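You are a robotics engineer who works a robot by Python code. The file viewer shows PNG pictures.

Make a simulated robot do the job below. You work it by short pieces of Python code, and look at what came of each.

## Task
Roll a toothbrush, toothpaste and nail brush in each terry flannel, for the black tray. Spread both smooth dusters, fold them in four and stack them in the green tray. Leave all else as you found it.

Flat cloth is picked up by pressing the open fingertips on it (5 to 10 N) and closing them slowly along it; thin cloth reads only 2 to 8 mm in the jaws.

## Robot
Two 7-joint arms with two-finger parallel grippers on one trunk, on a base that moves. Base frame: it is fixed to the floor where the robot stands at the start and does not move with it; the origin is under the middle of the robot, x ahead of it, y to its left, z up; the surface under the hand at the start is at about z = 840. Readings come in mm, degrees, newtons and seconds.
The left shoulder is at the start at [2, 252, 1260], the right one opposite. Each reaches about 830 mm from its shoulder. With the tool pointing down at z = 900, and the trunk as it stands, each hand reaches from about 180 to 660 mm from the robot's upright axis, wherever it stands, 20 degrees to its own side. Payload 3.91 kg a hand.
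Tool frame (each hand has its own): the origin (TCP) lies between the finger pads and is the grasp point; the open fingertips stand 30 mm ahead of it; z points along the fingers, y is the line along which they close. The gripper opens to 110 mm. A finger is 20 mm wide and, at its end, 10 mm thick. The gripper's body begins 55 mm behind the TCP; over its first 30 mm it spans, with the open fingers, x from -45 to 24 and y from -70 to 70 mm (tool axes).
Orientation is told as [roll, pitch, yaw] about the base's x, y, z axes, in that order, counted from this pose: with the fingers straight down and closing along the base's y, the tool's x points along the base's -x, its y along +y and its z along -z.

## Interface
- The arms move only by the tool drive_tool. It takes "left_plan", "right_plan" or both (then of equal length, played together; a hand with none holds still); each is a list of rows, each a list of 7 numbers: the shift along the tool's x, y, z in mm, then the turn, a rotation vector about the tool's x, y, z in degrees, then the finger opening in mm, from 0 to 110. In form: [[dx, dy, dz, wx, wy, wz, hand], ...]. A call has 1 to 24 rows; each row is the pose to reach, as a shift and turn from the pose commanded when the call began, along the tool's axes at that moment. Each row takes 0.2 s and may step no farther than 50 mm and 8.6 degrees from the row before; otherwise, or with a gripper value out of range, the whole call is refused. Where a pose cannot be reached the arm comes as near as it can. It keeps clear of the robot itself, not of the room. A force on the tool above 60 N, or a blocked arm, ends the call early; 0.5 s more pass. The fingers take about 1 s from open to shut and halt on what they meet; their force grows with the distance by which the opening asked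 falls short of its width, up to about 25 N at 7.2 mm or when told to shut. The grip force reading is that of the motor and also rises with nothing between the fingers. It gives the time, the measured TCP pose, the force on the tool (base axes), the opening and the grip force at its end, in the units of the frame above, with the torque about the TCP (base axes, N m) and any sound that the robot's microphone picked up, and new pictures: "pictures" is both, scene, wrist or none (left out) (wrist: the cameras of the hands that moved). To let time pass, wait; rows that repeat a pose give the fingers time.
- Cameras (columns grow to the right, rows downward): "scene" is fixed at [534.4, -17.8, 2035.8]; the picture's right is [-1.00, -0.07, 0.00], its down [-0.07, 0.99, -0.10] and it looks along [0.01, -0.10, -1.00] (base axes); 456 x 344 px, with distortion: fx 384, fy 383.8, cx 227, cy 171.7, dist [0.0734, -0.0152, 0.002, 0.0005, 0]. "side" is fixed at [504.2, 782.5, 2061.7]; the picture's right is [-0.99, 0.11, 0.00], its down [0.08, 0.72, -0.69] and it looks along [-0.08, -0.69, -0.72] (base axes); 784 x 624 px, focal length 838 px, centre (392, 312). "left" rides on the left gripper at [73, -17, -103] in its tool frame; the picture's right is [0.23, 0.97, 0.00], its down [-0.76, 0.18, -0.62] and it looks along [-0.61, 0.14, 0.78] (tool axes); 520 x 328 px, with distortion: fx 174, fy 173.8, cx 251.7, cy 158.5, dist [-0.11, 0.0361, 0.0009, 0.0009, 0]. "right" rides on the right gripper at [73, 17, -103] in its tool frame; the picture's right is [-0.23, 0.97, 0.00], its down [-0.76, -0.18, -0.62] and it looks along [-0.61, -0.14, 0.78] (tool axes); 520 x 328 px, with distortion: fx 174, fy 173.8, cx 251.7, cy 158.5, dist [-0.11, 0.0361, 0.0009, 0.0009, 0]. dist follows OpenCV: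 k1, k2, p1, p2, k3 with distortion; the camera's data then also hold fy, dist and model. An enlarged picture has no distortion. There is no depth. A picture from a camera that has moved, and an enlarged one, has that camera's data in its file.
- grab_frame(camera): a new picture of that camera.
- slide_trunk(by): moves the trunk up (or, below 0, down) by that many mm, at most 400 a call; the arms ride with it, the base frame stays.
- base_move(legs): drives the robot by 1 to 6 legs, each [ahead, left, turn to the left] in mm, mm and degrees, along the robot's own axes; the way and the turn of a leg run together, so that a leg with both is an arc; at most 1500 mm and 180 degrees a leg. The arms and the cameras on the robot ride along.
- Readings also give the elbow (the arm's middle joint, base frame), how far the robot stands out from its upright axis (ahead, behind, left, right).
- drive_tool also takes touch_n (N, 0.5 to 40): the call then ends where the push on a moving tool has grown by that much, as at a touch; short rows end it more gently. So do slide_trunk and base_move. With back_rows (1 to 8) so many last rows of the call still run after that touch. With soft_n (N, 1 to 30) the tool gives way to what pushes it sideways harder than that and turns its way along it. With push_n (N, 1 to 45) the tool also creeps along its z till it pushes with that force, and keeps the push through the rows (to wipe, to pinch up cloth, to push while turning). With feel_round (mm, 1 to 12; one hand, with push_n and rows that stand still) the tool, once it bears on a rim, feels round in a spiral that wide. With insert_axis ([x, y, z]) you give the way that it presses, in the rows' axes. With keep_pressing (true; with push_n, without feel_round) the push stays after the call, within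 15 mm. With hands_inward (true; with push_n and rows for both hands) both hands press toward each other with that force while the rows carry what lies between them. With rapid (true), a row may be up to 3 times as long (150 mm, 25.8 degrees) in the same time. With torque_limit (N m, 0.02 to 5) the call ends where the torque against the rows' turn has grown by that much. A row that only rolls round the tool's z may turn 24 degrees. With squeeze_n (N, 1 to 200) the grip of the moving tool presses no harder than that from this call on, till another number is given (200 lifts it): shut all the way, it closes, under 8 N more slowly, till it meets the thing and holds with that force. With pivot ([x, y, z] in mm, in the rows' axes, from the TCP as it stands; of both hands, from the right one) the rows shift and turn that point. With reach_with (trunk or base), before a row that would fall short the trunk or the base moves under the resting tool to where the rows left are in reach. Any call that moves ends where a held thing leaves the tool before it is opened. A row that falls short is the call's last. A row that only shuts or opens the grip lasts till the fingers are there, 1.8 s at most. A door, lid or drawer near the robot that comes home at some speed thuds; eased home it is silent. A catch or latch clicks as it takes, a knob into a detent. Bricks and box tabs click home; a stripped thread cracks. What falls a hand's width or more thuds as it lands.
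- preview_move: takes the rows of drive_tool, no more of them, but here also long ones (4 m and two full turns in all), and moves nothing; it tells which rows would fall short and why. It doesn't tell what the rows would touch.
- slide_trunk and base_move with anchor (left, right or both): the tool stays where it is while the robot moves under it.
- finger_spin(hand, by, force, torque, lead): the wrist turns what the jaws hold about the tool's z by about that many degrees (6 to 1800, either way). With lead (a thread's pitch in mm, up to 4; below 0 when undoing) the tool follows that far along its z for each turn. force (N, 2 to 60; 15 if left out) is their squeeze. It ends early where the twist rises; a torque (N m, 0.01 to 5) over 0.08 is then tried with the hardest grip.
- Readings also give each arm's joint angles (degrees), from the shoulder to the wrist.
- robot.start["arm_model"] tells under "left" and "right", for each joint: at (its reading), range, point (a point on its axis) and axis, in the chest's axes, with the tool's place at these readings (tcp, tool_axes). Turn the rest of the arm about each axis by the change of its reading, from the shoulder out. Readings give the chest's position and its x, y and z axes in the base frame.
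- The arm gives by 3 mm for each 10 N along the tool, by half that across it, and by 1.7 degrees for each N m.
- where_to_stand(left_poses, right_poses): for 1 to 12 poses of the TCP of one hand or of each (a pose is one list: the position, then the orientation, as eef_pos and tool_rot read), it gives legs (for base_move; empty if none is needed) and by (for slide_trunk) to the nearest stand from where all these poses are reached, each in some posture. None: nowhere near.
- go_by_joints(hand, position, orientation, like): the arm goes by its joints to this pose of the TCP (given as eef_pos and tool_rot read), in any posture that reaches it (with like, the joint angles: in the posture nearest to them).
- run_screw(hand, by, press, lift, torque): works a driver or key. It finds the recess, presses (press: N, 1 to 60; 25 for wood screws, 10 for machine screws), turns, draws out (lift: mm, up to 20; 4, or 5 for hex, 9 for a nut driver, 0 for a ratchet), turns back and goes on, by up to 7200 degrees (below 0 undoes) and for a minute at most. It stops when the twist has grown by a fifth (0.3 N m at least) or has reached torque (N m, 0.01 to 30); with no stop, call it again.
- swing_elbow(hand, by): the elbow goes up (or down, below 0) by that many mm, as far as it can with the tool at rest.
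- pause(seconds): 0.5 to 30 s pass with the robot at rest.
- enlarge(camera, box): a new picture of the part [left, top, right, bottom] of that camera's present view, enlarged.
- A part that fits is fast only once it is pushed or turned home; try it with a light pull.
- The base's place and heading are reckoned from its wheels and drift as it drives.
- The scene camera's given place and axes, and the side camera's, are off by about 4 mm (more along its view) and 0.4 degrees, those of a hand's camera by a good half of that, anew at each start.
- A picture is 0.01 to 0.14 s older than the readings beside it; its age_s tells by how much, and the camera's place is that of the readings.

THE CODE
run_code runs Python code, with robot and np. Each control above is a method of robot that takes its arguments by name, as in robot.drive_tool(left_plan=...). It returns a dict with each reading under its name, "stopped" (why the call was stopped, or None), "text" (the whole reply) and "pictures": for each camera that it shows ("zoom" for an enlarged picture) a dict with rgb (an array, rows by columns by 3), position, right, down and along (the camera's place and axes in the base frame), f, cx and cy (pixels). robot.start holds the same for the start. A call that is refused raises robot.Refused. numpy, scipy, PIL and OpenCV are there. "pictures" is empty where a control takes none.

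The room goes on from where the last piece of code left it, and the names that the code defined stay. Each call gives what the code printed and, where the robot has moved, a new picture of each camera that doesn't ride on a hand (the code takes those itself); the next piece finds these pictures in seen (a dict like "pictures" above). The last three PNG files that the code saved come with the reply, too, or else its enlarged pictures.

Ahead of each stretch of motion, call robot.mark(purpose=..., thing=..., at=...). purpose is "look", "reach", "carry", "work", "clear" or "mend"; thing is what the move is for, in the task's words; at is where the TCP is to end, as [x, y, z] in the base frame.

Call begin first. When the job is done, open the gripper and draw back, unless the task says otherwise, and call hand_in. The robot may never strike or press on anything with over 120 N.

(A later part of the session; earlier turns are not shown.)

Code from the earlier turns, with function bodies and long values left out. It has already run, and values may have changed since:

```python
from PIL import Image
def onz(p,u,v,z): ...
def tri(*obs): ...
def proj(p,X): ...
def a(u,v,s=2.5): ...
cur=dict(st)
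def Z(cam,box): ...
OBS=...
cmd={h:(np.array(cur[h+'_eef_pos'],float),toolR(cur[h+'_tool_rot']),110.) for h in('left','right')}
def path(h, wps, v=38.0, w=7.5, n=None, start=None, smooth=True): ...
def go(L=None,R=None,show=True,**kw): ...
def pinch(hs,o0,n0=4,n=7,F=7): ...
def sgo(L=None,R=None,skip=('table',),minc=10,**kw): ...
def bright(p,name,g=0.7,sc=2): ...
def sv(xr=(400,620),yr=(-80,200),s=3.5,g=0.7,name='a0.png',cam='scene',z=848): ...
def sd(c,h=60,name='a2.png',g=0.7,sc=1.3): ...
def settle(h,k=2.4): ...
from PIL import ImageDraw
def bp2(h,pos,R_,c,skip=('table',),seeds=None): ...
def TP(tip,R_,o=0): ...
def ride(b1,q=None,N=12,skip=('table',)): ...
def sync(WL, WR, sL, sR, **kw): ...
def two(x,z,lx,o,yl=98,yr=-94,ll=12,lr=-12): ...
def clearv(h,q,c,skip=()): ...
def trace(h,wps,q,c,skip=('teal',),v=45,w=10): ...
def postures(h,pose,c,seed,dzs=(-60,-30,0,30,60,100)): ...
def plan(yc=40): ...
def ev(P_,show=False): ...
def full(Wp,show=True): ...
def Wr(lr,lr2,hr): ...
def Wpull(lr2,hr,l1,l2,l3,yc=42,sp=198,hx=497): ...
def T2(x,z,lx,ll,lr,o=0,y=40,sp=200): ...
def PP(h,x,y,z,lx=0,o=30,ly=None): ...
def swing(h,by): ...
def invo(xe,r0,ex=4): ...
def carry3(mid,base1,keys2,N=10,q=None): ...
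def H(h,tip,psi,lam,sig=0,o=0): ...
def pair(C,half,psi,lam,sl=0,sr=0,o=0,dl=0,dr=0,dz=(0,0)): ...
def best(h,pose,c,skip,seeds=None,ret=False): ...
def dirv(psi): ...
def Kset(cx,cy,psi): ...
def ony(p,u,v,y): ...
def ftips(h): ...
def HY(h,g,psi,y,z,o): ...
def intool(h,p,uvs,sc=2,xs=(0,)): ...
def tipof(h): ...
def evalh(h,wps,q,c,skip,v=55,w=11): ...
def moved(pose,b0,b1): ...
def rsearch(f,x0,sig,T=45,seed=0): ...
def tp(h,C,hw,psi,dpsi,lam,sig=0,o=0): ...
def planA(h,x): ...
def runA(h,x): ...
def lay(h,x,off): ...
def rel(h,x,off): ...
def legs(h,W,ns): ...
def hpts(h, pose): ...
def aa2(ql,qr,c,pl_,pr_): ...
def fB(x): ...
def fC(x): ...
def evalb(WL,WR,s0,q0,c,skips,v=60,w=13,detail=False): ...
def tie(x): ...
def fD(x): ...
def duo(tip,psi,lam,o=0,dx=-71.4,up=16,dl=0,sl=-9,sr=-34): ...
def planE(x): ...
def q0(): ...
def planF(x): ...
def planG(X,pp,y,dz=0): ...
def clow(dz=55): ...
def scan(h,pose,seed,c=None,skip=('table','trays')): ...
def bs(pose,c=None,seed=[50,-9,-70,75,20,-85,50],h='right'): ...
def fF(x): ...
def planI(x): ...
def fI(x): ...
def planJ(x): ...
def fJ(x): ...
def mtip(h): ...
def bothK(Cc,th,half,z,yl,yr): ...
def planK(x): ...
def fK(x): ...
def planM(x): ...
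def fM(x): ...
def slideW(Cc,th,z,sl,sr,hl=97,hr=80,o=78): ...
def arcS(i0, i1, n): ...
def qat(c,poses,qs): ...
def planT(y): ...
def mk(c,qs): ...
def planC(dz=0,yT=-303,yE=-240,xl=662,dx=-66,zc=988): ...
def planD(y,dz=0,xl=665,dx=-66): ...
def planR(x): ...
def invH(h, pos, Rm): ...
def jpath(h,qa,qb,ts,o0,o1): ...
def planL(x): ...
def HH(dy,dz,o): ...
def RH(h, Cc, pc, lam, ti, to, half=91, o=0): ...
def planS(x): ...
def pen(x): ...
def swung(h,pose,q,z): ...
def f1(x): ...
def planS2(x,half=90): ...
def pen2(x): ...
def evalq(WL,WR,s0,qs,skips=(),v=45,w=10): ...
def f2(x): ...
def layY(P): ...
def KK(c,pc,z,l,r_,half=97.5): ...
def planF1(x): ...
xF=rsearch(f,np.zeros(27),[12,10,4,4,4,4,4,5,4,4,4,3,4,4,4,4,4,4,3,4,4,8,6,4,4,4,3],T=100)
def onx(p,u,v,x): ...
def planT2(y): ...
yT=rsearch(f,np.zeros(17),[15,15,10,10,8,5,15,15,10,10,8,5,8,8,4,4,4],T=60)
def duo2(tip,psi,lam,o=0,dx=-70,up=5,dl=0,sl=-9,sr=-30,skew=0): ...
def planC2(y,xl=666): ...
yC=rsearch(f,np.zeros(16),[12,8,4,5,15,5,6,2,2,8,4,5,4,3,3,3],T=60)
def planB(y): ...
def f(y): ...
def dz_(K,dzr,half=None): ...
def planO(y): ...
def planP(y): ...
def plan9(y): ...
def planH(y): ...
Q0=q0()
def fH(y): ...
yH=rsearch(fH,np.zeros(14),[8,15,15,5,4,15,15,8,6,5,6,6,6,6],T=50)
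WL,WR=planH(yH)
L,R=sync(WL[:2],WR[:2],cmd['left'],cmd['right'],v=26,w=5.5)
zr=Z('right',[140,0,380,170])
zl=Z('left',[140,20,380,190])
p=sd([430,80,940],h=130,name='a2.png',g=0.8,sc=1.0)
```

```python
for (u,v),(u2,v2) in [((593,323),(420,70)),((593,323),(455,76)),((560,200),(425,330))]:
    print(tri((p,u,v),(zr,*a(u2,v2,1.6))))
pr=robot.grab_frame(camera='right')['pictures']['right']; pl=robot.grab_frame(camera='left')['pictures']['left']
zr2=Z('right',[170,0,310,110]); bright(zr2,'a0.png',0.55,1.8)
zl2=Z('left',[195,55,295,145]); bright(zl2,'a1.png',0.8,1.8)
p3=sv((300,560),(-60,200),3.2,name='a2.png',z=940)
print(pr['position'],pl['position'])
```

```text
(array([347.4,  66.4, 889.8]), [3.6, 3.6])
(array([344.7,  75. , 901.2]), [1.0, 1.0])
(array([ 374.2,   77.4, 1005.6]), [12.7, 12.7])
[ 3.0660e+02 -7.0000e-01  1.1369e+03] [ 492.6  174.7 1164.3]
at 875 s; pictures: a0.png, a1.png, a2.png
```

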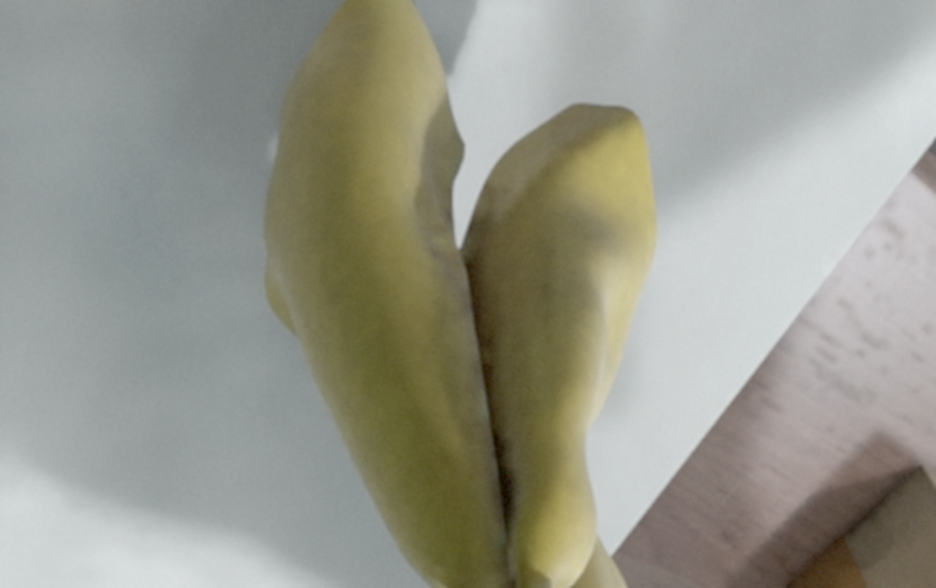

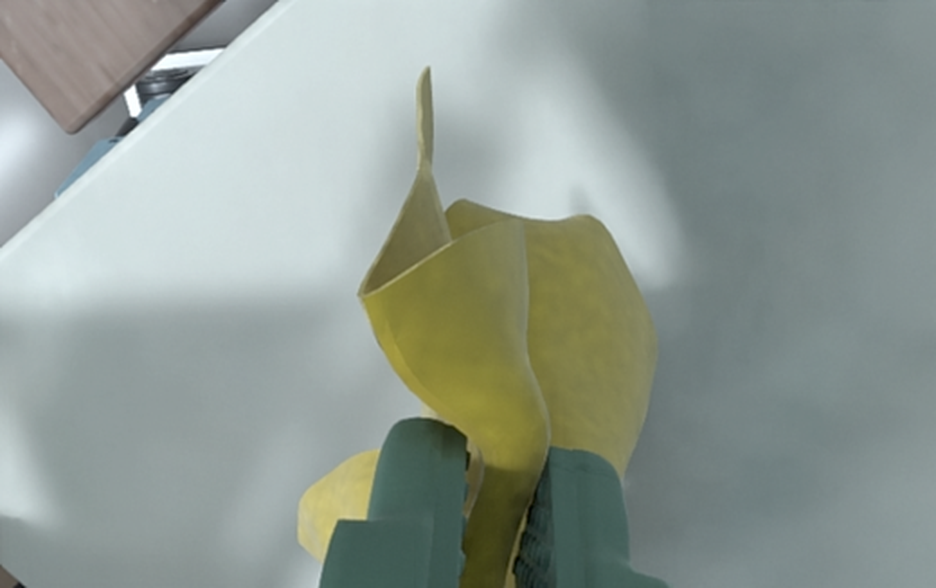

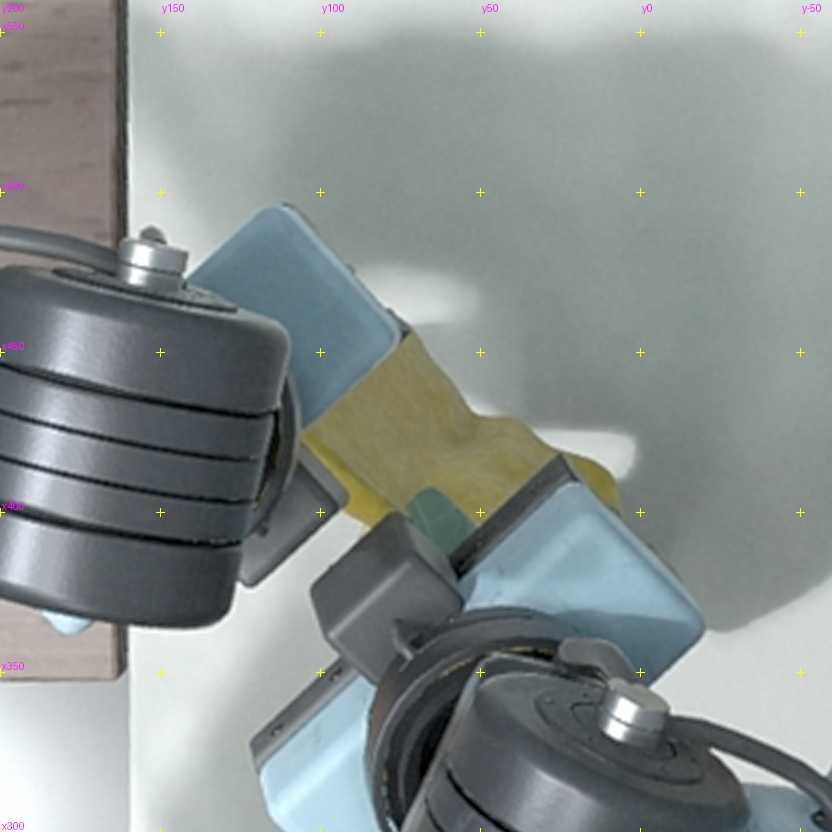

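```python
def planH2(y):
    ps=-49+y[0]; e=dirv(-52+y[1]); P0=np.array([446.8,113.6,0.]); so=10.3; sp=.8
    D=lambda P,p_,l,k=0: duo2(P,p_,l,up=4,sl=-9+so+k,sr=-30+so+sp+k,skew=-4)
    K=[D(P0+e*15+[0,0,1003],-48,1+y[2]),
       D(P0+e*62+[0,0,960],ps,-8+y[3],y[6]*.5),
       D(P0+e*112+[0,0,935],ps,-14+y[4],y[6]),
       D(P0+e*152+[0,0,895],ps,-18+y[5],y[6]),
       D(P0+e*178+[0,0,860],ps,-20+y[5],y[6])]
    return [k[0] for k in K],[k[1] for k in K]
Q0=q0()
o,q=evalb(*planH2(np.zeros(7)),cmd,Q0,None,('table',),v=45,w=10,detail=True)
def fH(y):
    o,q=evalb(*planH2(y),cmd,Q0,None,('table',),v=70,w=16)
    m=np.minimum(o,33)
    return m.min()+0.05*m.mean()-0.006*(y**2).sum()-0.03*y[1]**2
yH2=rsearch(fH,np.zeros(7),[5,3,5,5,5,5,4],T=25); print(yH2.round(1))
o,q=evalb(*planH2(yH2),cmd,q0(),None,('table',),v=45,w=10,detail=True)
```

```text
0 (54, 'err') (32, 'frame up') 37 [88, 61, -87, 130, 85, -89, -37] [74, -7, -77, 98, 61, -90, 22] [206, -256, 1134]
1 (54, 'err') (19, 'frame up') 36 [83, 59, -89, 126, 72, -79, -38] [73, -4, -83, 95, 52, -85, 20] [199, -268, 1127]
2 (54, 'err') (7, 'frame up') 36 [80, 54, -90, 119, 64, -73, -38] [73, -2, -86, 91, 47, -81, 16] [194, -279, 1126]
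3 (54, 'err') (4, 'frame up') 36 [76, 49, -91, 111, 58, -66, -39] [71, -1, -89, 85, 43, -74, 12] [187, -281, 1115]
4 (54, 'err') (8, 'frame up') 36 [73, 45, -92, 103, 54, -61, -40] [69, -1, -91, 78, 40, -68, 10] [183, -277, 1104]
evals 323 score 34.3
[-1.9  0.8 -1.5 -0.3  0.  -0.3  7.2]
0 (49, 'jl') (33, 'frame up') 37 [88, 62, -87, 131, 84, -88, -36] [74, -7, -78, 98, 60, -90, 23] [208, -255, 1136]
1 (54, 'err') (32, 'frame up') 36 [82, 61, -88, 125, 75, -76, -43] [74, -7, -84, 93, 54, -89, 22] [207, -254, 1134]
2 (54, 'err') (34, 'frame up') 35 [79, 57, -88, 117, 72, -66, -48] [75, -7, -87, 85, 51, -87, 17] [210, -253, 1139]
3 (54, 'err') (33, 'frame up') 35 [75, 52, -89, 108, 66, -59, -50] [74, -7, -90, 79, 46, -81, 14] [205, -254, 1128]
4 (54, 'err') (37, 'frame up') 35 [72, 48, -90, 101, 63, -54, -51] [72, -7, -93, 72, 43, -75, 11] [201, -249, 1117]
at 875 s; pictures: none, as the robot has not moved
```

```python
WL,WR=planH2(yH2)
L,R=sync(WL,WR,cmd['left'],cmd['right'],v=20,w=5.5); print(len(L))
robot.mark(purpose='mend',thing='yellow duster',at=[float(v) for v in WL[-1][0]])
r=sgo(L,R,touch_n=None) if False else sgo(L,R)
print(mtip('left'),mtip('right'),cur['left_width'],cur['right_width'],cur['right_elbow'])
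pr=robot.grab_frame(camera='right')['pictures']['right']; pl=robot.grab_frame(camera='left')['pictures']['left']
im=np.vstack([pl['rgb'],pr['rgb']]); I=Image.fromarray((255*(im/255.)**0.7).astype(np.uint8)).resize((936,1180),Image.LANCZOS); I.save('a2.png')
p3=sv((320,640),(-140,170),2.8,name='a0.png')
p=sd([460,20,850],h=130,name='a1.png',g=0.8,sc=1.0)
```

```text
15
sim left {'c': (86, 'brail', 'fore', 8), 's': 168, 'e': 0} [ 72.  48. -90. 101.  63. -54. -51.] [ 499.  346. 1155.]
sim right {'c': (27, 'frame', 'up', 3), 's': 105, 'e': 0} [ 72.  -7. -93.  72.  43. -75.  11.] [ 201. -249. 1117.]
sim arm-arm 11
preview: every row is in reach
t=878.2 stop=None
 l p=[555.2, -14.5, 887.8] rpy=[20.2, -7.8, -144.1] w=9.5 gf=15.7 F=[-1.0, -1.9, 0.1] q=[72, 48, -90, 100, 63, -54, -52] el=[498, 346, 1154] clr=[(100, 'brail', 'fore'), (132, 'bwall', 'hand')]
 r p=[495.5, -67.3, 889.9] rpy=[-20.8, -10.7, 43.5] w=9.5 gf=15.0 F=[0.4, 1.7, 0.3] q=[71, -7, -93, 71, 43, -75, 10] el=[201, -246, 1116] clr=[(35, 'frame', 'up'), (52, 'rwall', 'up')] ["left joints allow a turn about the tool's z of: [130.0, -150.0]", "right joints allow a turn about the tool's z of: [140.0, -170.0]", 'stops so far: 3']
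[558.17899519 -25.13173189 859.90570193] [506.61019316 -71.44331784 862.34284984] 9.5 9.5 [201.1, -246.0, 1116.0]
at 878 s; pictures: scene, side, a2.png, a0.png, a1.png
```

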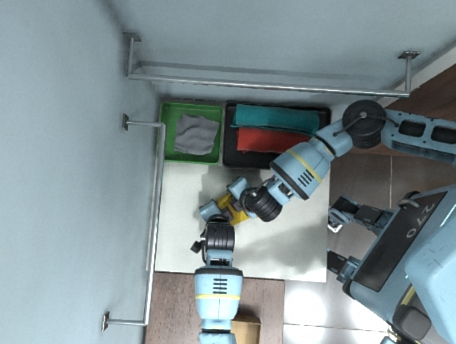

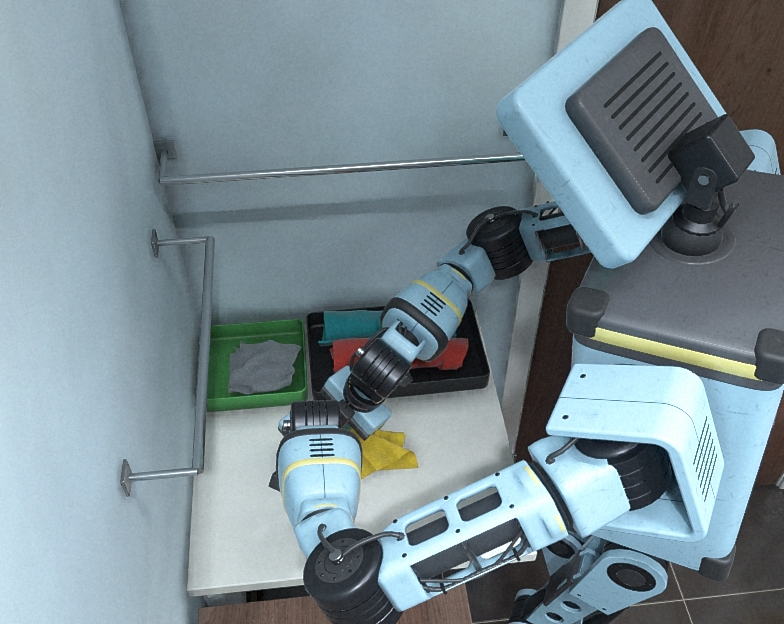

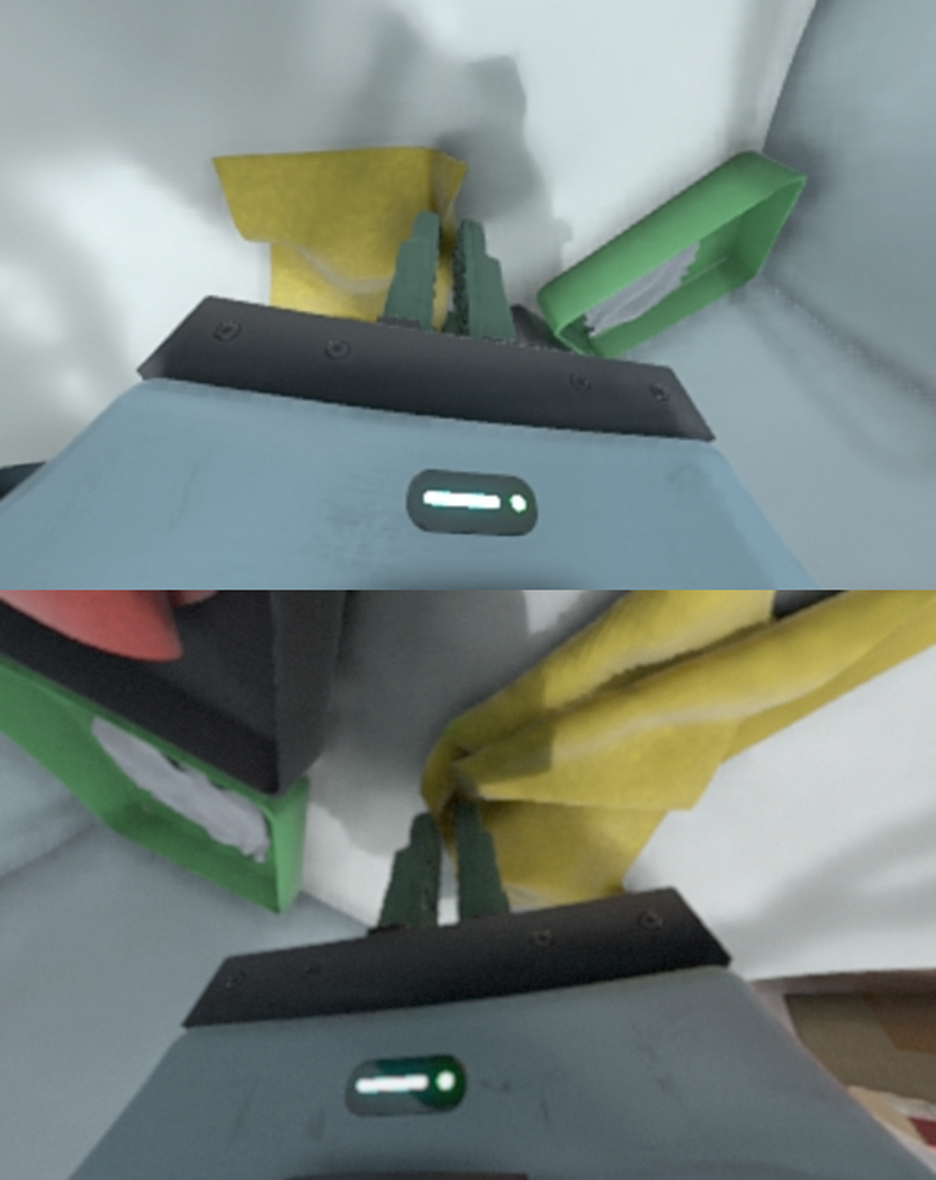

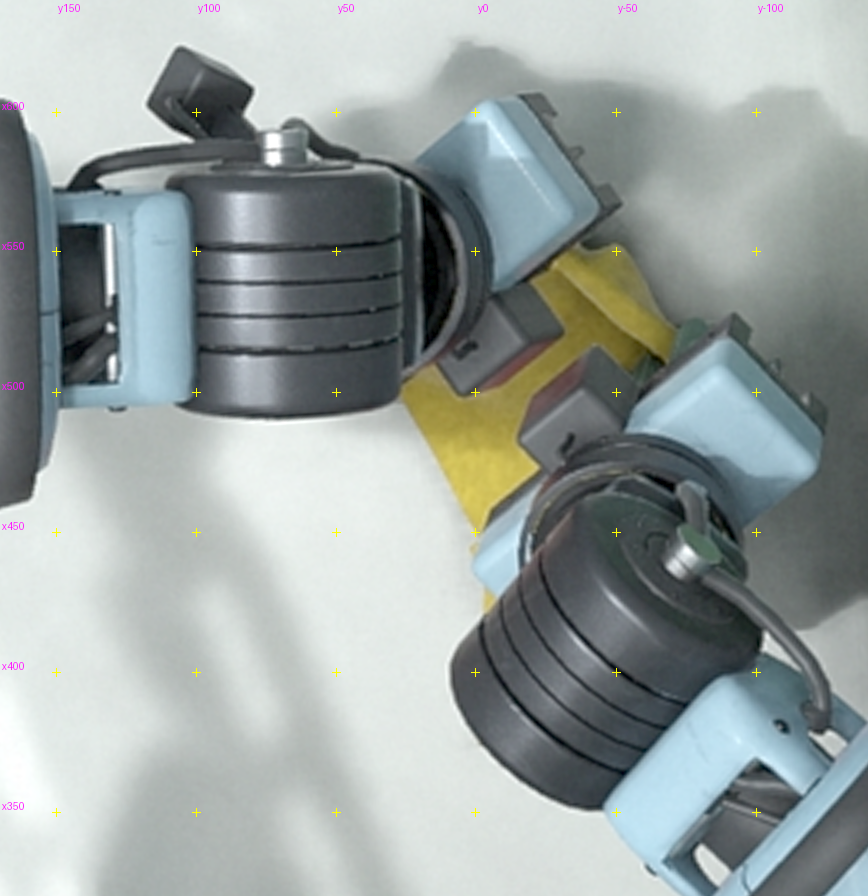

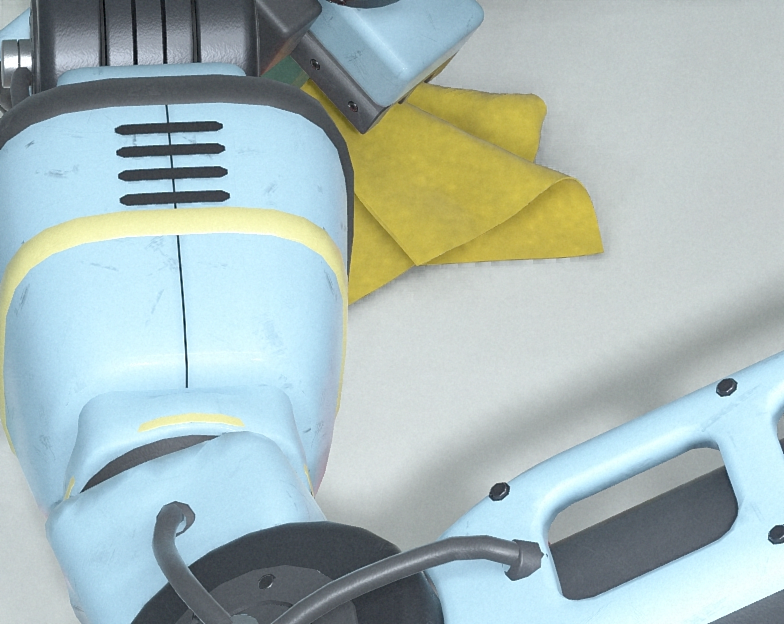

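```python
p=sd([425,-20,850],h=62,name='a1.png',g=1.0,sc=1.3)
zr=Z('right',[220,0,520,170]); bright(zr,'a0.png',0.7,2.0)
zl=Z('left',[100,60,290,190]); bright(zl,'a2.png',0.8,1.8)
print(onz(zl,*a(0,0,1.8),842))
```

```text
[527.13396009  81.69937596 842.        ]
at 878 s; pictures: a1.png, a0.png, a2.png
```

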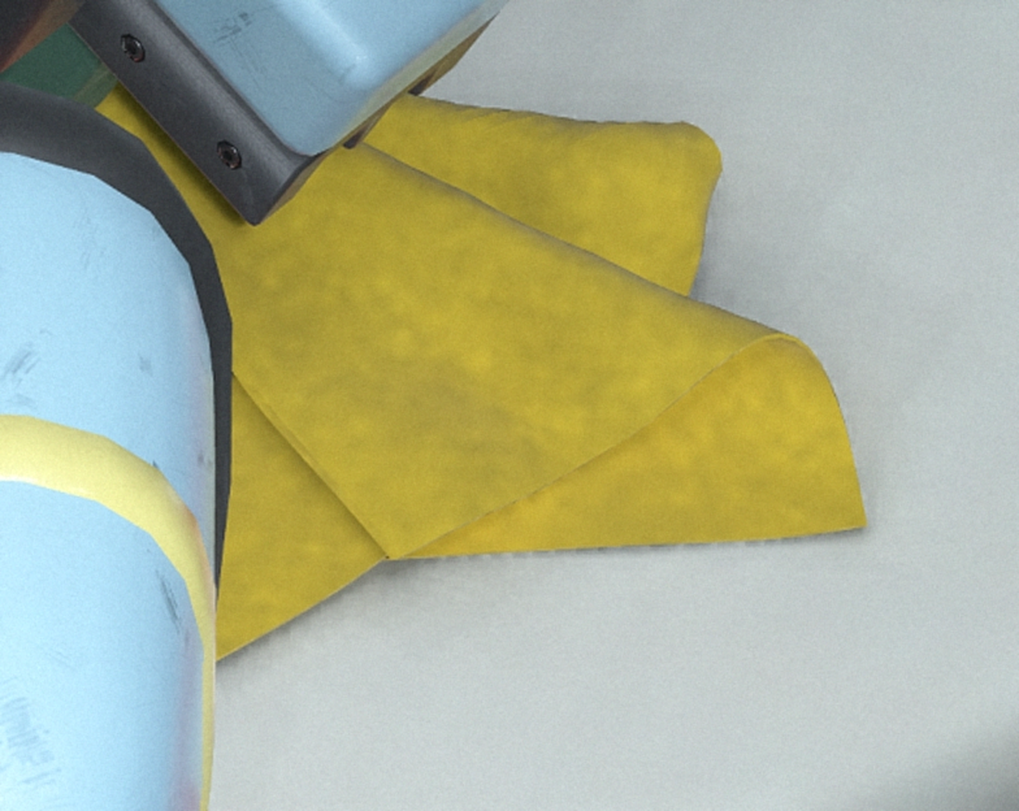

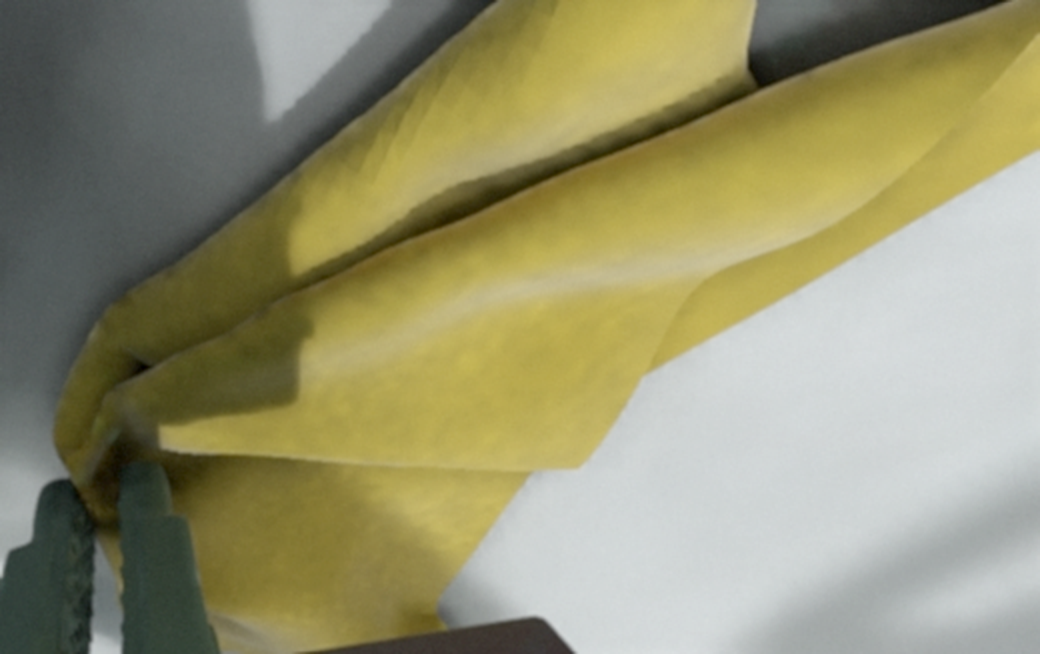

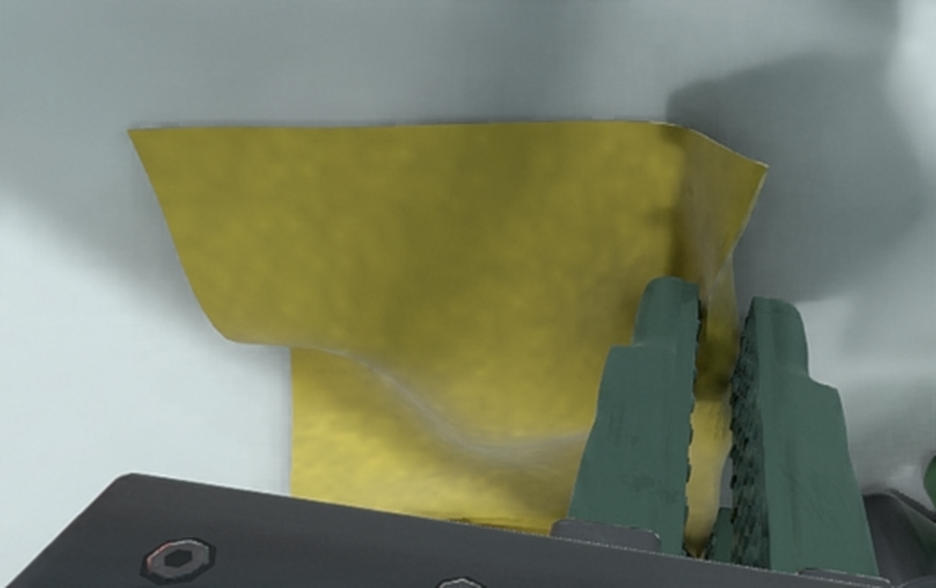

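```python
Ac=onz(zl,*a(130,130,1.8),842); Ah=onz(zl,*a(500,123,1.8),842); As=onz(zl,*a(190,275,1.8),844); Ab=onz(zl,*a(228,338,1.8),856)
print(Ac,Ah,As,Ab, np.degrees(np.arctan2(*(Ah-Ac)[1::-1])), np.degrees(np.arctan2(*(As-Ac)[1::-1])))
for n,(u,v,z) in dict(corner=(865,527,842),curl=(780,335,862),crease=(390,557,852),edge=(218,660,843),B=(715,150,850)).items(): print(n,onz(p,*a(u,v,1.3),z).round())
print(tri((p,*a(390,557,1.3)),(zr,*a(580,467,2.0))))
print(OBS)
```

```text
[519.80948469  64.7363528  842.        ] [557.04762233  26.96262199 842.        ] [501.70251893  48.4100153  844.        ] [502.04460371  41.42729401 856.        ] -45.409091345148035 -137.96026457571935
corner [373.   2. 842.]
curl [384. -20. 862.]
crease [445.   6. 852.]
edge [472.  15. 843.]
B [388. -63. 850.]
(array([442.7,   4.2, 847.8]), [2.3, 2.3])
{'rwall': ([-900, -900, 0], [900, -356, 2500]), 'bwall': ([754, -900, 0], [900, 1500, 2500]), 'table': ([209, -360, 815], [760, 178, 838]), 'counter': ([325, 188, 0], [760, 1500, 790]), 'box': ([400, 300, 790], [600, 480, 900]), 'trays': ([212, -355, 838], [750, -156, 876]), 'rrail': ([170, -290, 1256], [752, -270, 1276]), 'rrail_s': ([166, -360, 1256], [184, -270, 1276]), 'brail': ([662, -198, 1209], [680, 226, 1228]), 'frame': ([70, -900, 0], [185, -338, 2500]), 'black': ([212, -355, 838], [548, -156, 881])}
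at 878 s; pictures: none, as the robot has not moved
```

```python
pLc=np.array([527.5,36.5,0])
def planR(y):
    cl,cr=cmd['left'],cmd['right']
    WL=[(cl[0],cl[1],28),H('left',[553,-14,893],-49,-12,5,34),H('left',[535,24,888],-47,-3,1,38),H('left',pLc+[0,0,864],-46,0,0,38)]
    WR=[(cr[0],cr[1],28),H('right',[495,-70,897],-49,-16,-12+y[0],34),H('right',[470+y[1],-60+y[2],915],-45+y[3],-10+y[4],-10+y[5],38),H('right',[448+y[6],-48+y[7],920],-40+y[8],-6+y[9],-8+y[10],38)]
    return WL,WR
Q0=q0()
o,q=evalb(*planR(np.zeros(11)),cmd,Q0,None,('table',),v=45,w=10,detail=True)
for ps in (-30,-45,-60):
  for sg in (0,-8):
    print(ps,sg,bs(H('right',[410,-5,842],ps,0,sg,38)))
```

```text
0 (54, 'err') (38, 'frame up') 35 [71, 48, -90, 100, 63, -54, -52] [71, -7, -92, 72, 43, -75, 11] [200, -248, 1116]
1 (54, 'err') (19, 'frame up') 40 [77, 46, -90, 102, 69, -67, -49] [74, -4, -89, 77, 49, -78, 8] [199, -268, 1129]
2 (54, 'err') (9, 'frame up') 47 [78, 47, -92, 103, 72, -75, -46] [75, -2, -86, 81, 56, -82, 5] [197, -278, 1135]
3 (54, 'err') (7, 'frame up') 57 [76, 46, -93, 102, 72, -76, -45] [75, -2, -86, 83, 61, -84, 1] [197, -279, 1136]
-30 0 (30, (53, 'frame', 'up'), 100, [68, -10, -92, 73, 62, -85, -8], [200, -228, 1104])
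-30 -8 (53, (53, 'frame', 'up'), 83, [54, -6, -75, 79, 46, -90, -17], [157, -227, 1043])
-45 0 (30, (54, 'frame', 'up'), 99, [68, -10, -92, 73, 62, -85, 7], [200, -227, 1103])
-45 -8 (55, (53, 'frame', 'up'), 82, [54, -6, -75, 81, 44, -90, -1], [154, -227, 1040])
-60 0 (30, (54, 'frame', 'up'), 99, [68, -10, -91, 73, 61, -85, 21], [199, -227, 1101])
-60 -8 (54, (49, 'frame', 'up'), 86, [55, -6, -78, 81, 44, -89, 17], [158, -231, 1046])
at 878 s; pictures: none, as the robot has not moved
```

```python
for z in (1075,1050):
    qs=dict(Q0); qs['right']=swung('right',cmd['right'],Q0['right'],z); print(z,qs['right'])
    y=np.zeros(11); y[2]=8; y[7]=12
    o,q=evalb(*planR(y),cmd,qs,None,('table',),v=45,w=10,detail=True)
```

```text
1075 [ 63.  -7. -81.  72.  33. -80.   4.]
0 (54, 'err') (46, 'j2') 35 [71, 48, -90, 100, 63, -54, -52] [63, -7, -81, 72, 33, -80, 4] [184, -235, 1081]
1 (54, 'err') (33, 'frame up') 40 [77, 46, -90, 102, 69, -67, -49] [65, -5, -78, 77, 39, -85, 1] [184, -252, 1090]
2 (54, 'err') (31, 'frame up') 45 [78, 47, -92, 103, 72, -75, -46] [65, -5, -75, 81, 46, -90, -1] [185, -254, 1093]
3 (54, 'err') (33, 'frame up') 48 [76, 46, -93, 102, 72, -76, -45] [65, -5, -75, 83, 50, -93, -4] [186, -252, 1093]
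1050 [ 54. -10. -70.  72.  22. -85.  -4.]
0 (54, 'err') (33, 'j2') 35 [71, 48, -90, 100, 63, -54, -52] [54, -10, -70, 72, 22, -85, -4] [167, -211, 1048]
1 (54, 'err') (43, 'j2') 40 [77, 46, -90, 102, 69, -67, -49] [56, -8, -66, 77, 27, -90, -7] [168, -224, 1054]
2 (54, 'err') (41, 'j2') 45 [78, 47, -92, 103, 72, -75, -46] [56, -8, -64, 81, 34, -96, -9] [170, -224, 1056]
3 (54, 'err') (37, 'j2') 48 [76, 46, -93, 102, 72, -76, -45] [56, -9, -64, 83, 38, -100, -12] [170, -220, 1056]
at 878 s; pictures: none, as the robot has not moved
```

```python
robot.mark(purpose='mend',thing='yellow duster',at=[float(v) for v in pLc+[0,0,894]])
c0=cmd['right']; swing('right',-55); cmd['right']=c0
y=np.zeros(11); y[2]=6; y[7]=8
WL,WR=planR(y)
L=legs('left',WL,[2,2,2,2]); R=legs('right',WR,[2,2,2,2])
r=sgo(L,R)
pr=robot.grab_frame(camera='right')['pictures']['right']; pl=robot.grab_frame(camera='left')['pictures']['left']
im=np.vstack([pl['rgb'],pr['rgb']]); I=Image.fromarray((255*(im/255.)**0.7).astype(np.uint8)).resize((936,1180),Image.LANCZOS); I.save('a2.png')
zl=Z('left',[150,40,350,190]); bright(zl,'a0.png',0.8,1.8)
p=sd([460,0,850],h=110,name='a1.png',g=0.8,sc=1.0)
```

```text
t=879.3 stop=None
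 l p=[555.6, -14.2, 888.5] rpy=[20.2, -7.8, -144.1] w=9.5 gf=15.9 F=[-1.0, -1.6, 0.0] q=[72, 48, -90, 100, 63, -54, -52] el=[498, 346, 1155] clr=[(100, 'brail', 'fore'), (131, 'bwall', 'hand')]
 r p=[495.4, -66.7, 891.0] rpy=[-20.9, -10.8, 43.4] w=9.5 gf=14.8 F=[0.9, 1.8, 0.2] q=[59, -8, -76, 71, 27, -82, 0] el=[176, -223, 1064] clr=[(57, 'frame', 'up'), (75, 'rwall', 'up')] ['stops so far: 3']
tool moved [ 1.   0.6 -0.3]
sim left {'c': (78, 'brail', 'fore', 3), 's': 241, 'e': 0.2} [ 76.  46. -93. 102.  72. -76. -45.] [ 505.  332. 1169.]
sim right {'c': (39, 'frame', 'up', 5), 's': 88, 'e': 0} [ 60.  -6. -69.  83.  44. -97.  -8.] [ 177. -240. 1073.]
sim arm-arm 10
preview: every row is in reach
t=886.5 stop=None
 l p=[527.6, 37.3, 894.5] rpy=[0.0, 0.2, -136.1] w=36.5 gf=0.0 F=[0.0, -0.1, 0.2] q=[77, 46, -94, 102, 72, -76, -45] el=[506, 332, 1170] clr=[(92, 'brail', 'fore'), (153, 'black', 'hand')]
 r p=[444.1, -41.1, 948.9] rpy=[-6.1, -8.0, 50.8] w=38.2 gf=0.0 F=[-0.2, 0.3, 0.2] q=[60, -6, -69, 83, 44, -97, -8] el=[177, -239, 1072] clr=[(41, 'frame', 'up'), (59, 'rwall', 'up')] ["left joints allow a turn about the tool's z of: [130.0, -220.0]", "right joints allow a turn about the tool's z of: [80.0, -160.0]", 'stops so far: 3']
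at 887 s; pictures: scene, side, a2.png, a0.png, a1.png
```

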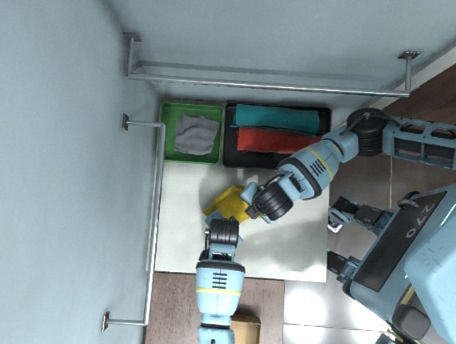

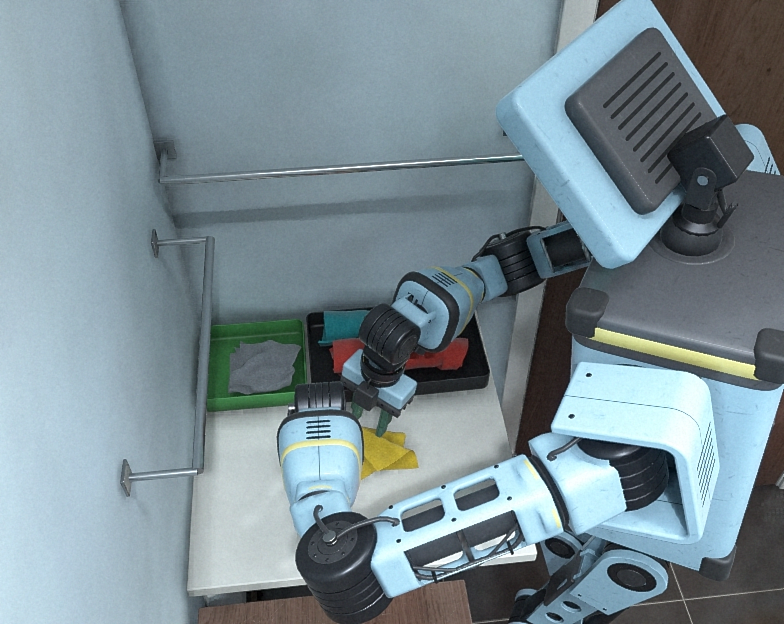

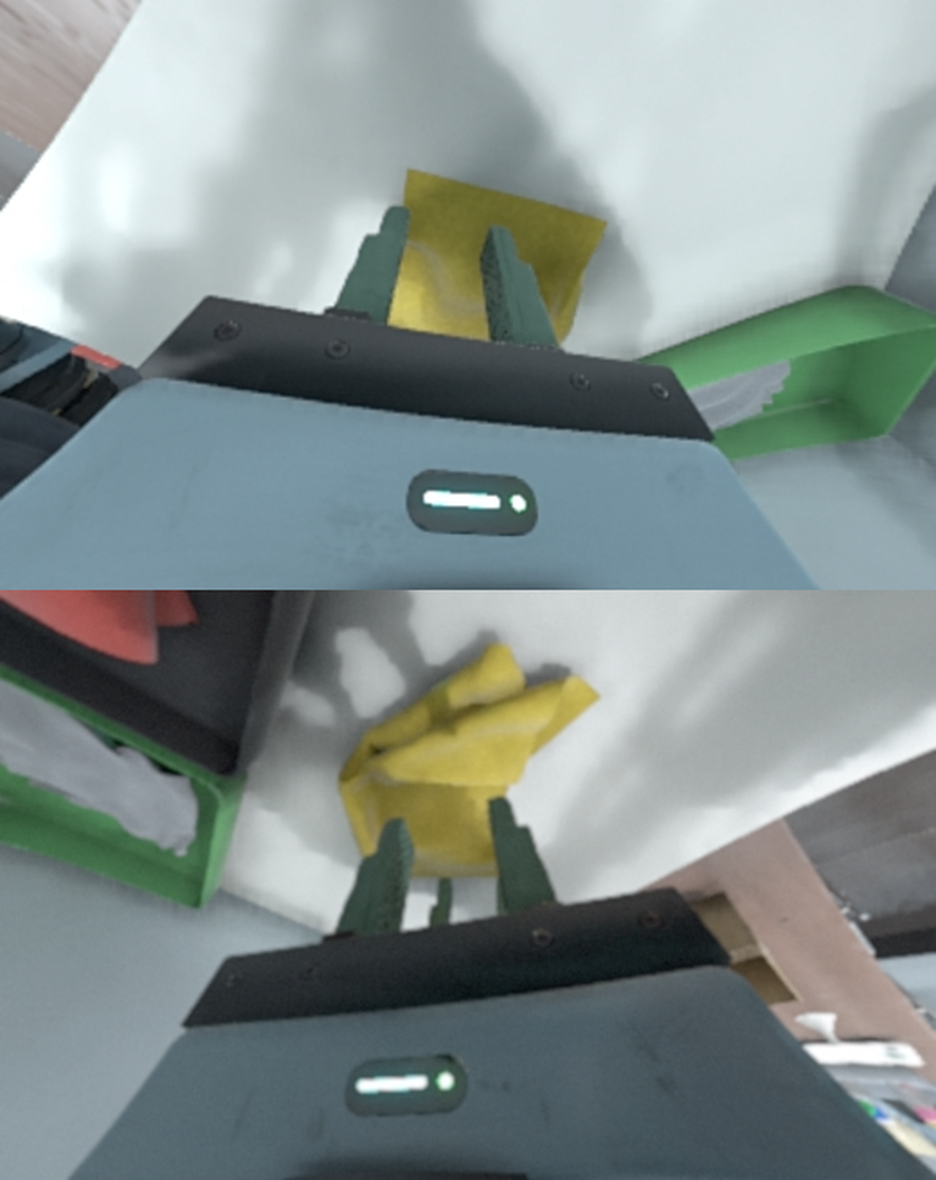

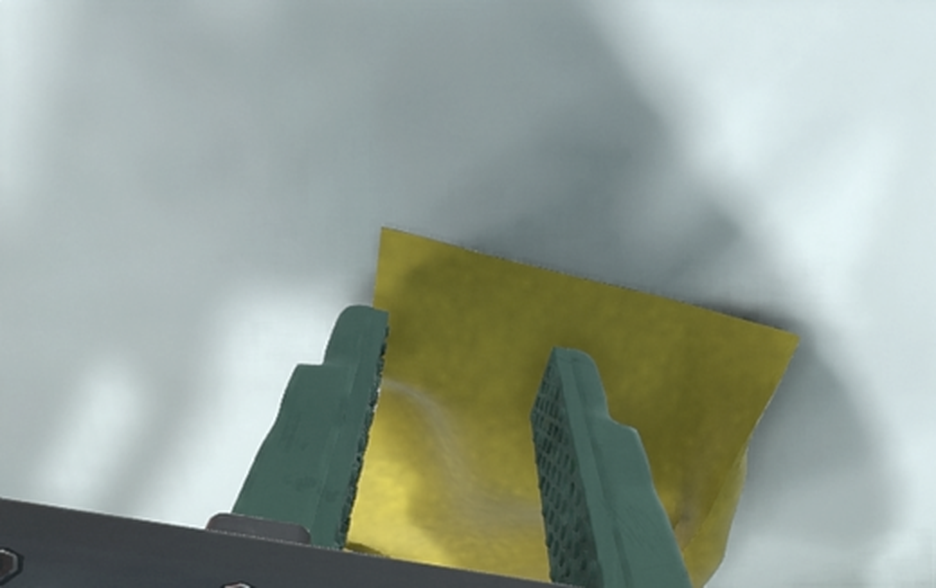

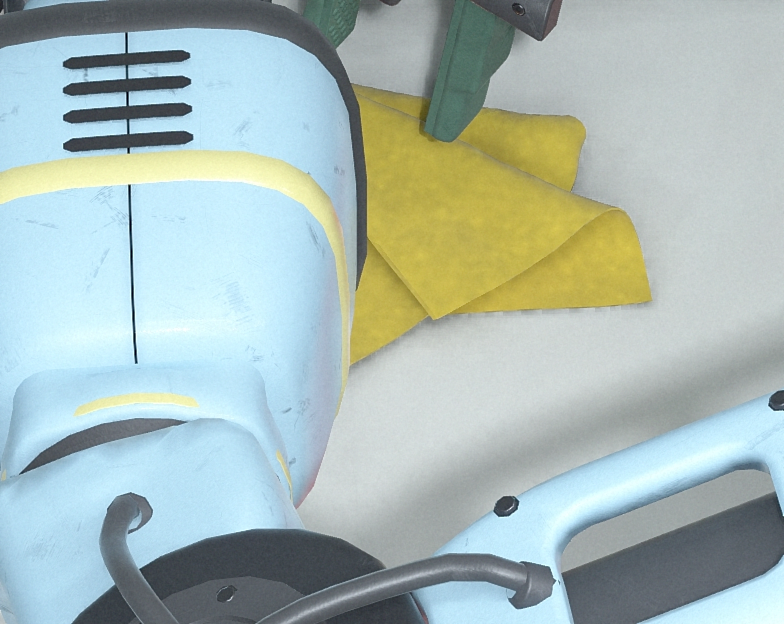

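```python
Ac=onz(zl,*a(383,227,1.8),842); Ah=onz(zl,*a(600,282,1.8),843); print(Ac,Ah,np.degrees(np.arctan2(*(Ah-Ac)[1::-1])))
def foot(p,pose,name,sc,z=842):
    I=Image.open(name); dr=ImageDraw.Draw(I); pos,R_,o=pose
    for s in(1,-1):
        P=np.array([pos+R_@[x,s*y,30] for x,y in((-10,o/2),(10,o/2),(10,o/2+10),(-10,o/2+10))]); P[:,2]=z
        uv=proj(p,P)*sc; dr.polygon([tuple(v) for v in uv],outline=(255,0,0))
    I.save(name)
foot(zl,H('left',pLc+[0,0,842],-46,0,0,37),'a0.png',1.8)
```

```text
[524.8751632   69.29999449 842.        ] [562.36068809  28.92853875 843.        ] -47.12281531208214
at 887 s; pictures: a0.png
```

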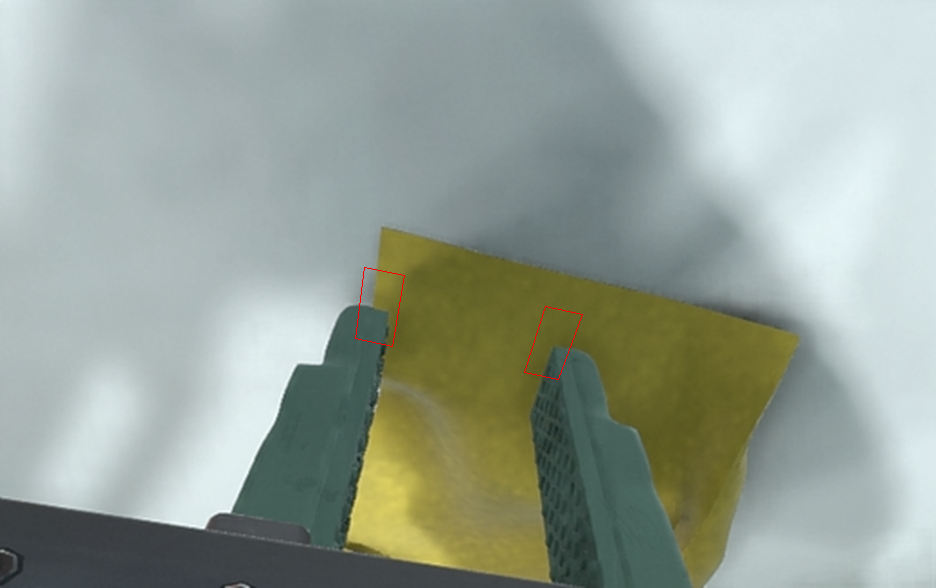

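```python
pLc=np.array([533.3,40.8,0])
robot.mark(purpose='mend',thing='yellow duster',at=[float(v) for v in pLc+[0,0,871]])
L=legs('left',[H('left',pLc+[0,0,852],-47,0,0,38),H('left',pLc+[0,0,845],-47,0,0,38)],[1,1])
r=go(L,None)
r=pinch(['left'],38,n0=4,n=7,F=8); settle('left')
print(mtip('left'))
zl=Z('left',[150,40,350,190]); bright(zl,'a0.png',0.8,1.8)
```

```text
t=887.3 stop=None
 l p=[533.5, 41.3, 874.9] rpy=[0.1, 0.2, -137.1] w=36.5 gf=0.0 F=[-0.1, -0.2, 0.1] q=[75, 46, -94, 100, 71, -73, -47] el=[504, 332, 1162] clr=[(98, 'brail', 'fore'), (149, 'black', 'hand')]
 r p=[443.2, -41.2, 948.9] rpy=[-6.2, -8.0, 50.8] w=38.2 gf=0.1 F=[-0.4, 0.2, 0.4] q=[60, -6, -69, 83, 44, -97, -8] el=[177, -239, 1071] clr=[(41, 'frame', 'up'), (59, 'rwall', 'up')] ["left joints allow a turn about the tool's z of: [130.0, -260.0]", 'stops so far: 3']
t=891.8 stop=None
 l p=[533.9, 40.4, 870.4] rpy=[0.5, 0.1, -137.0] w=2.0 gf=15.6 F=[-0.9, 0.1, 8.1] q=[74, 46, -94, 99, 70, -73, -47] el=[503, 332, 1160] clr=[(102, 'brail', 'fore'), (146, 'black', 'hand')]
 r p=[443.3, -41.1, 949.0] rpy=[-6.2, -8.0, 50.8] w=38.2 gf=0.1 F=[-0.5, 0.4, 0.3] q=[60, -6, -69, 83, 44, -97, -8] el=[177, -239, 1072] clr=[(41, 'frame', 'up'), (59, 'rwall', 'up')] ["left joints allow a turn about the tool's z of: [130.0, -280.0]", 'stops so far: 3']
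[534.1168366   40.24424245 840.401188  ]
at 892 s; pictures: scene, side, a0.png
```

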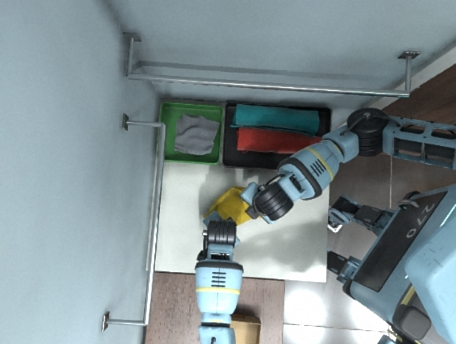

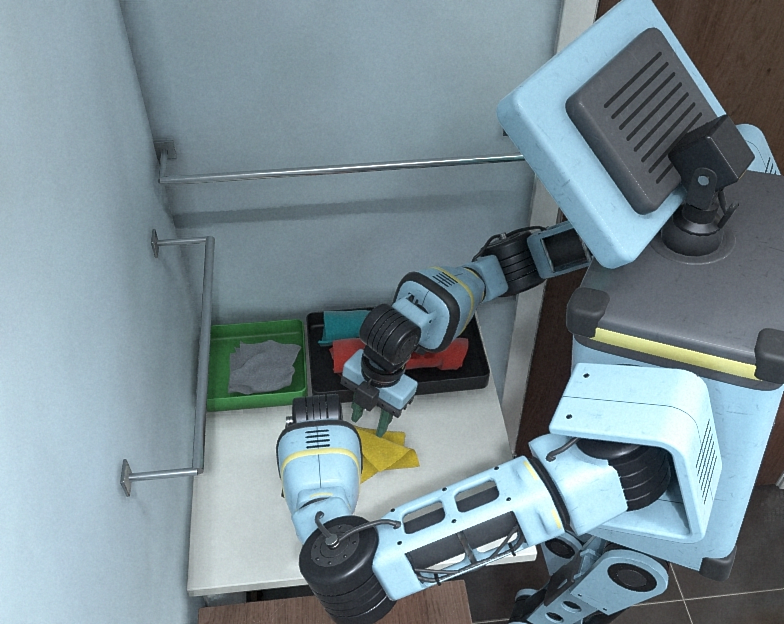

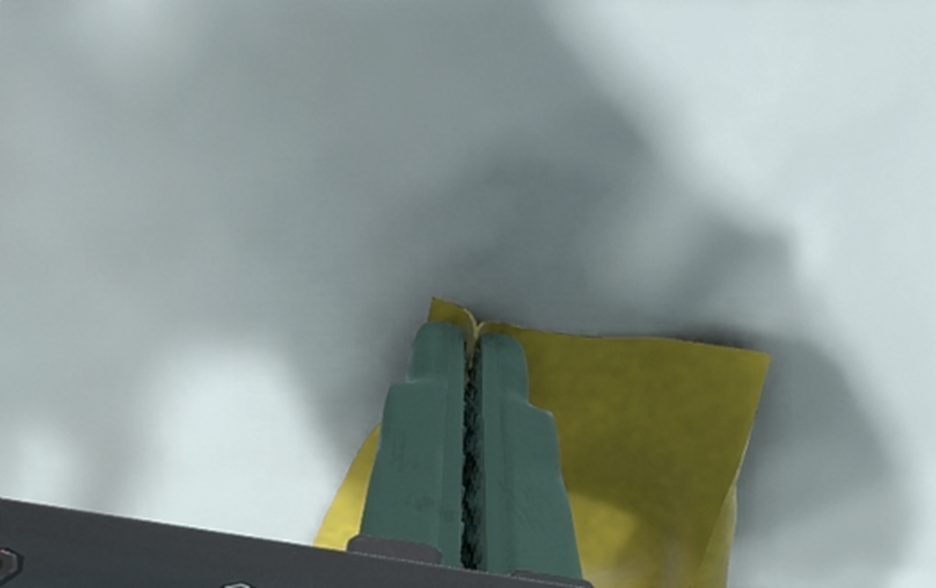

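```python
W=[H('left',[530,55,862],-45,0,0,0),H('left',[518,105,874],-38,-2,-3,0),H('left',[510,150,876],-32,-4,-5,0)]
L=path('left',W,v=18,w=4); print(len(L))
robot.mark(purpose='mend',thing='yellow duster',at=[float(v) for v in W[-1][0]])
r=sgo(L,None)
pr=robot.grab_frame(camera='right')['pictures']['right']
zr=Z('right',[160,0,380,170]); bright(zr,'a0.png',0.7,1.8)
p=sd([450,30,850],h=120,name='a1.png',g=0.8,sc=1.0)
p3=sv((330,640),(-120,190),2.6,name='a2.png')
```

```text
8
sim left {'c': (93, 'brail', 'fore', 1), 's': 229, 'e': 0.3} [ 74.  65. -95. 121.  62. -76. -27.] [ 475.  434. 1191.]
sim arm-arm 29
preview: every row is in reach
t=894.0 stop=None
 l p=[506.8, 149.9, 907.2] rpy=[3.2, 5.2, -121.8] w=2.0 gf=15.0 F=[0.0, -0.8, -0.1] q=[74, 65, -94, 121, 62, -77, -28] el=[475, 434, 1190] clr=[(119, 'brail', 'fore'), (121, 'box', 'hand')]
 r p=[443.8, -41.3, 948.7] rpy=[-6.2, -8.0, 50.8] w=38.2 gf=0.0 F=[-0.3, 0.1, 0.3] q=[60, -6, -69, 83, 44, -97, -8] el=[177, -239, 1072] clr=[(41, 'frame', 'up'), (59, 'rwall', 'up')] ["left joints allow a turn about the tool's z of: [150.0, -200.0]", 'stops so far: 3']
at 894 s; pictures: scene, side, a0.png, a1.png, a2.png
```

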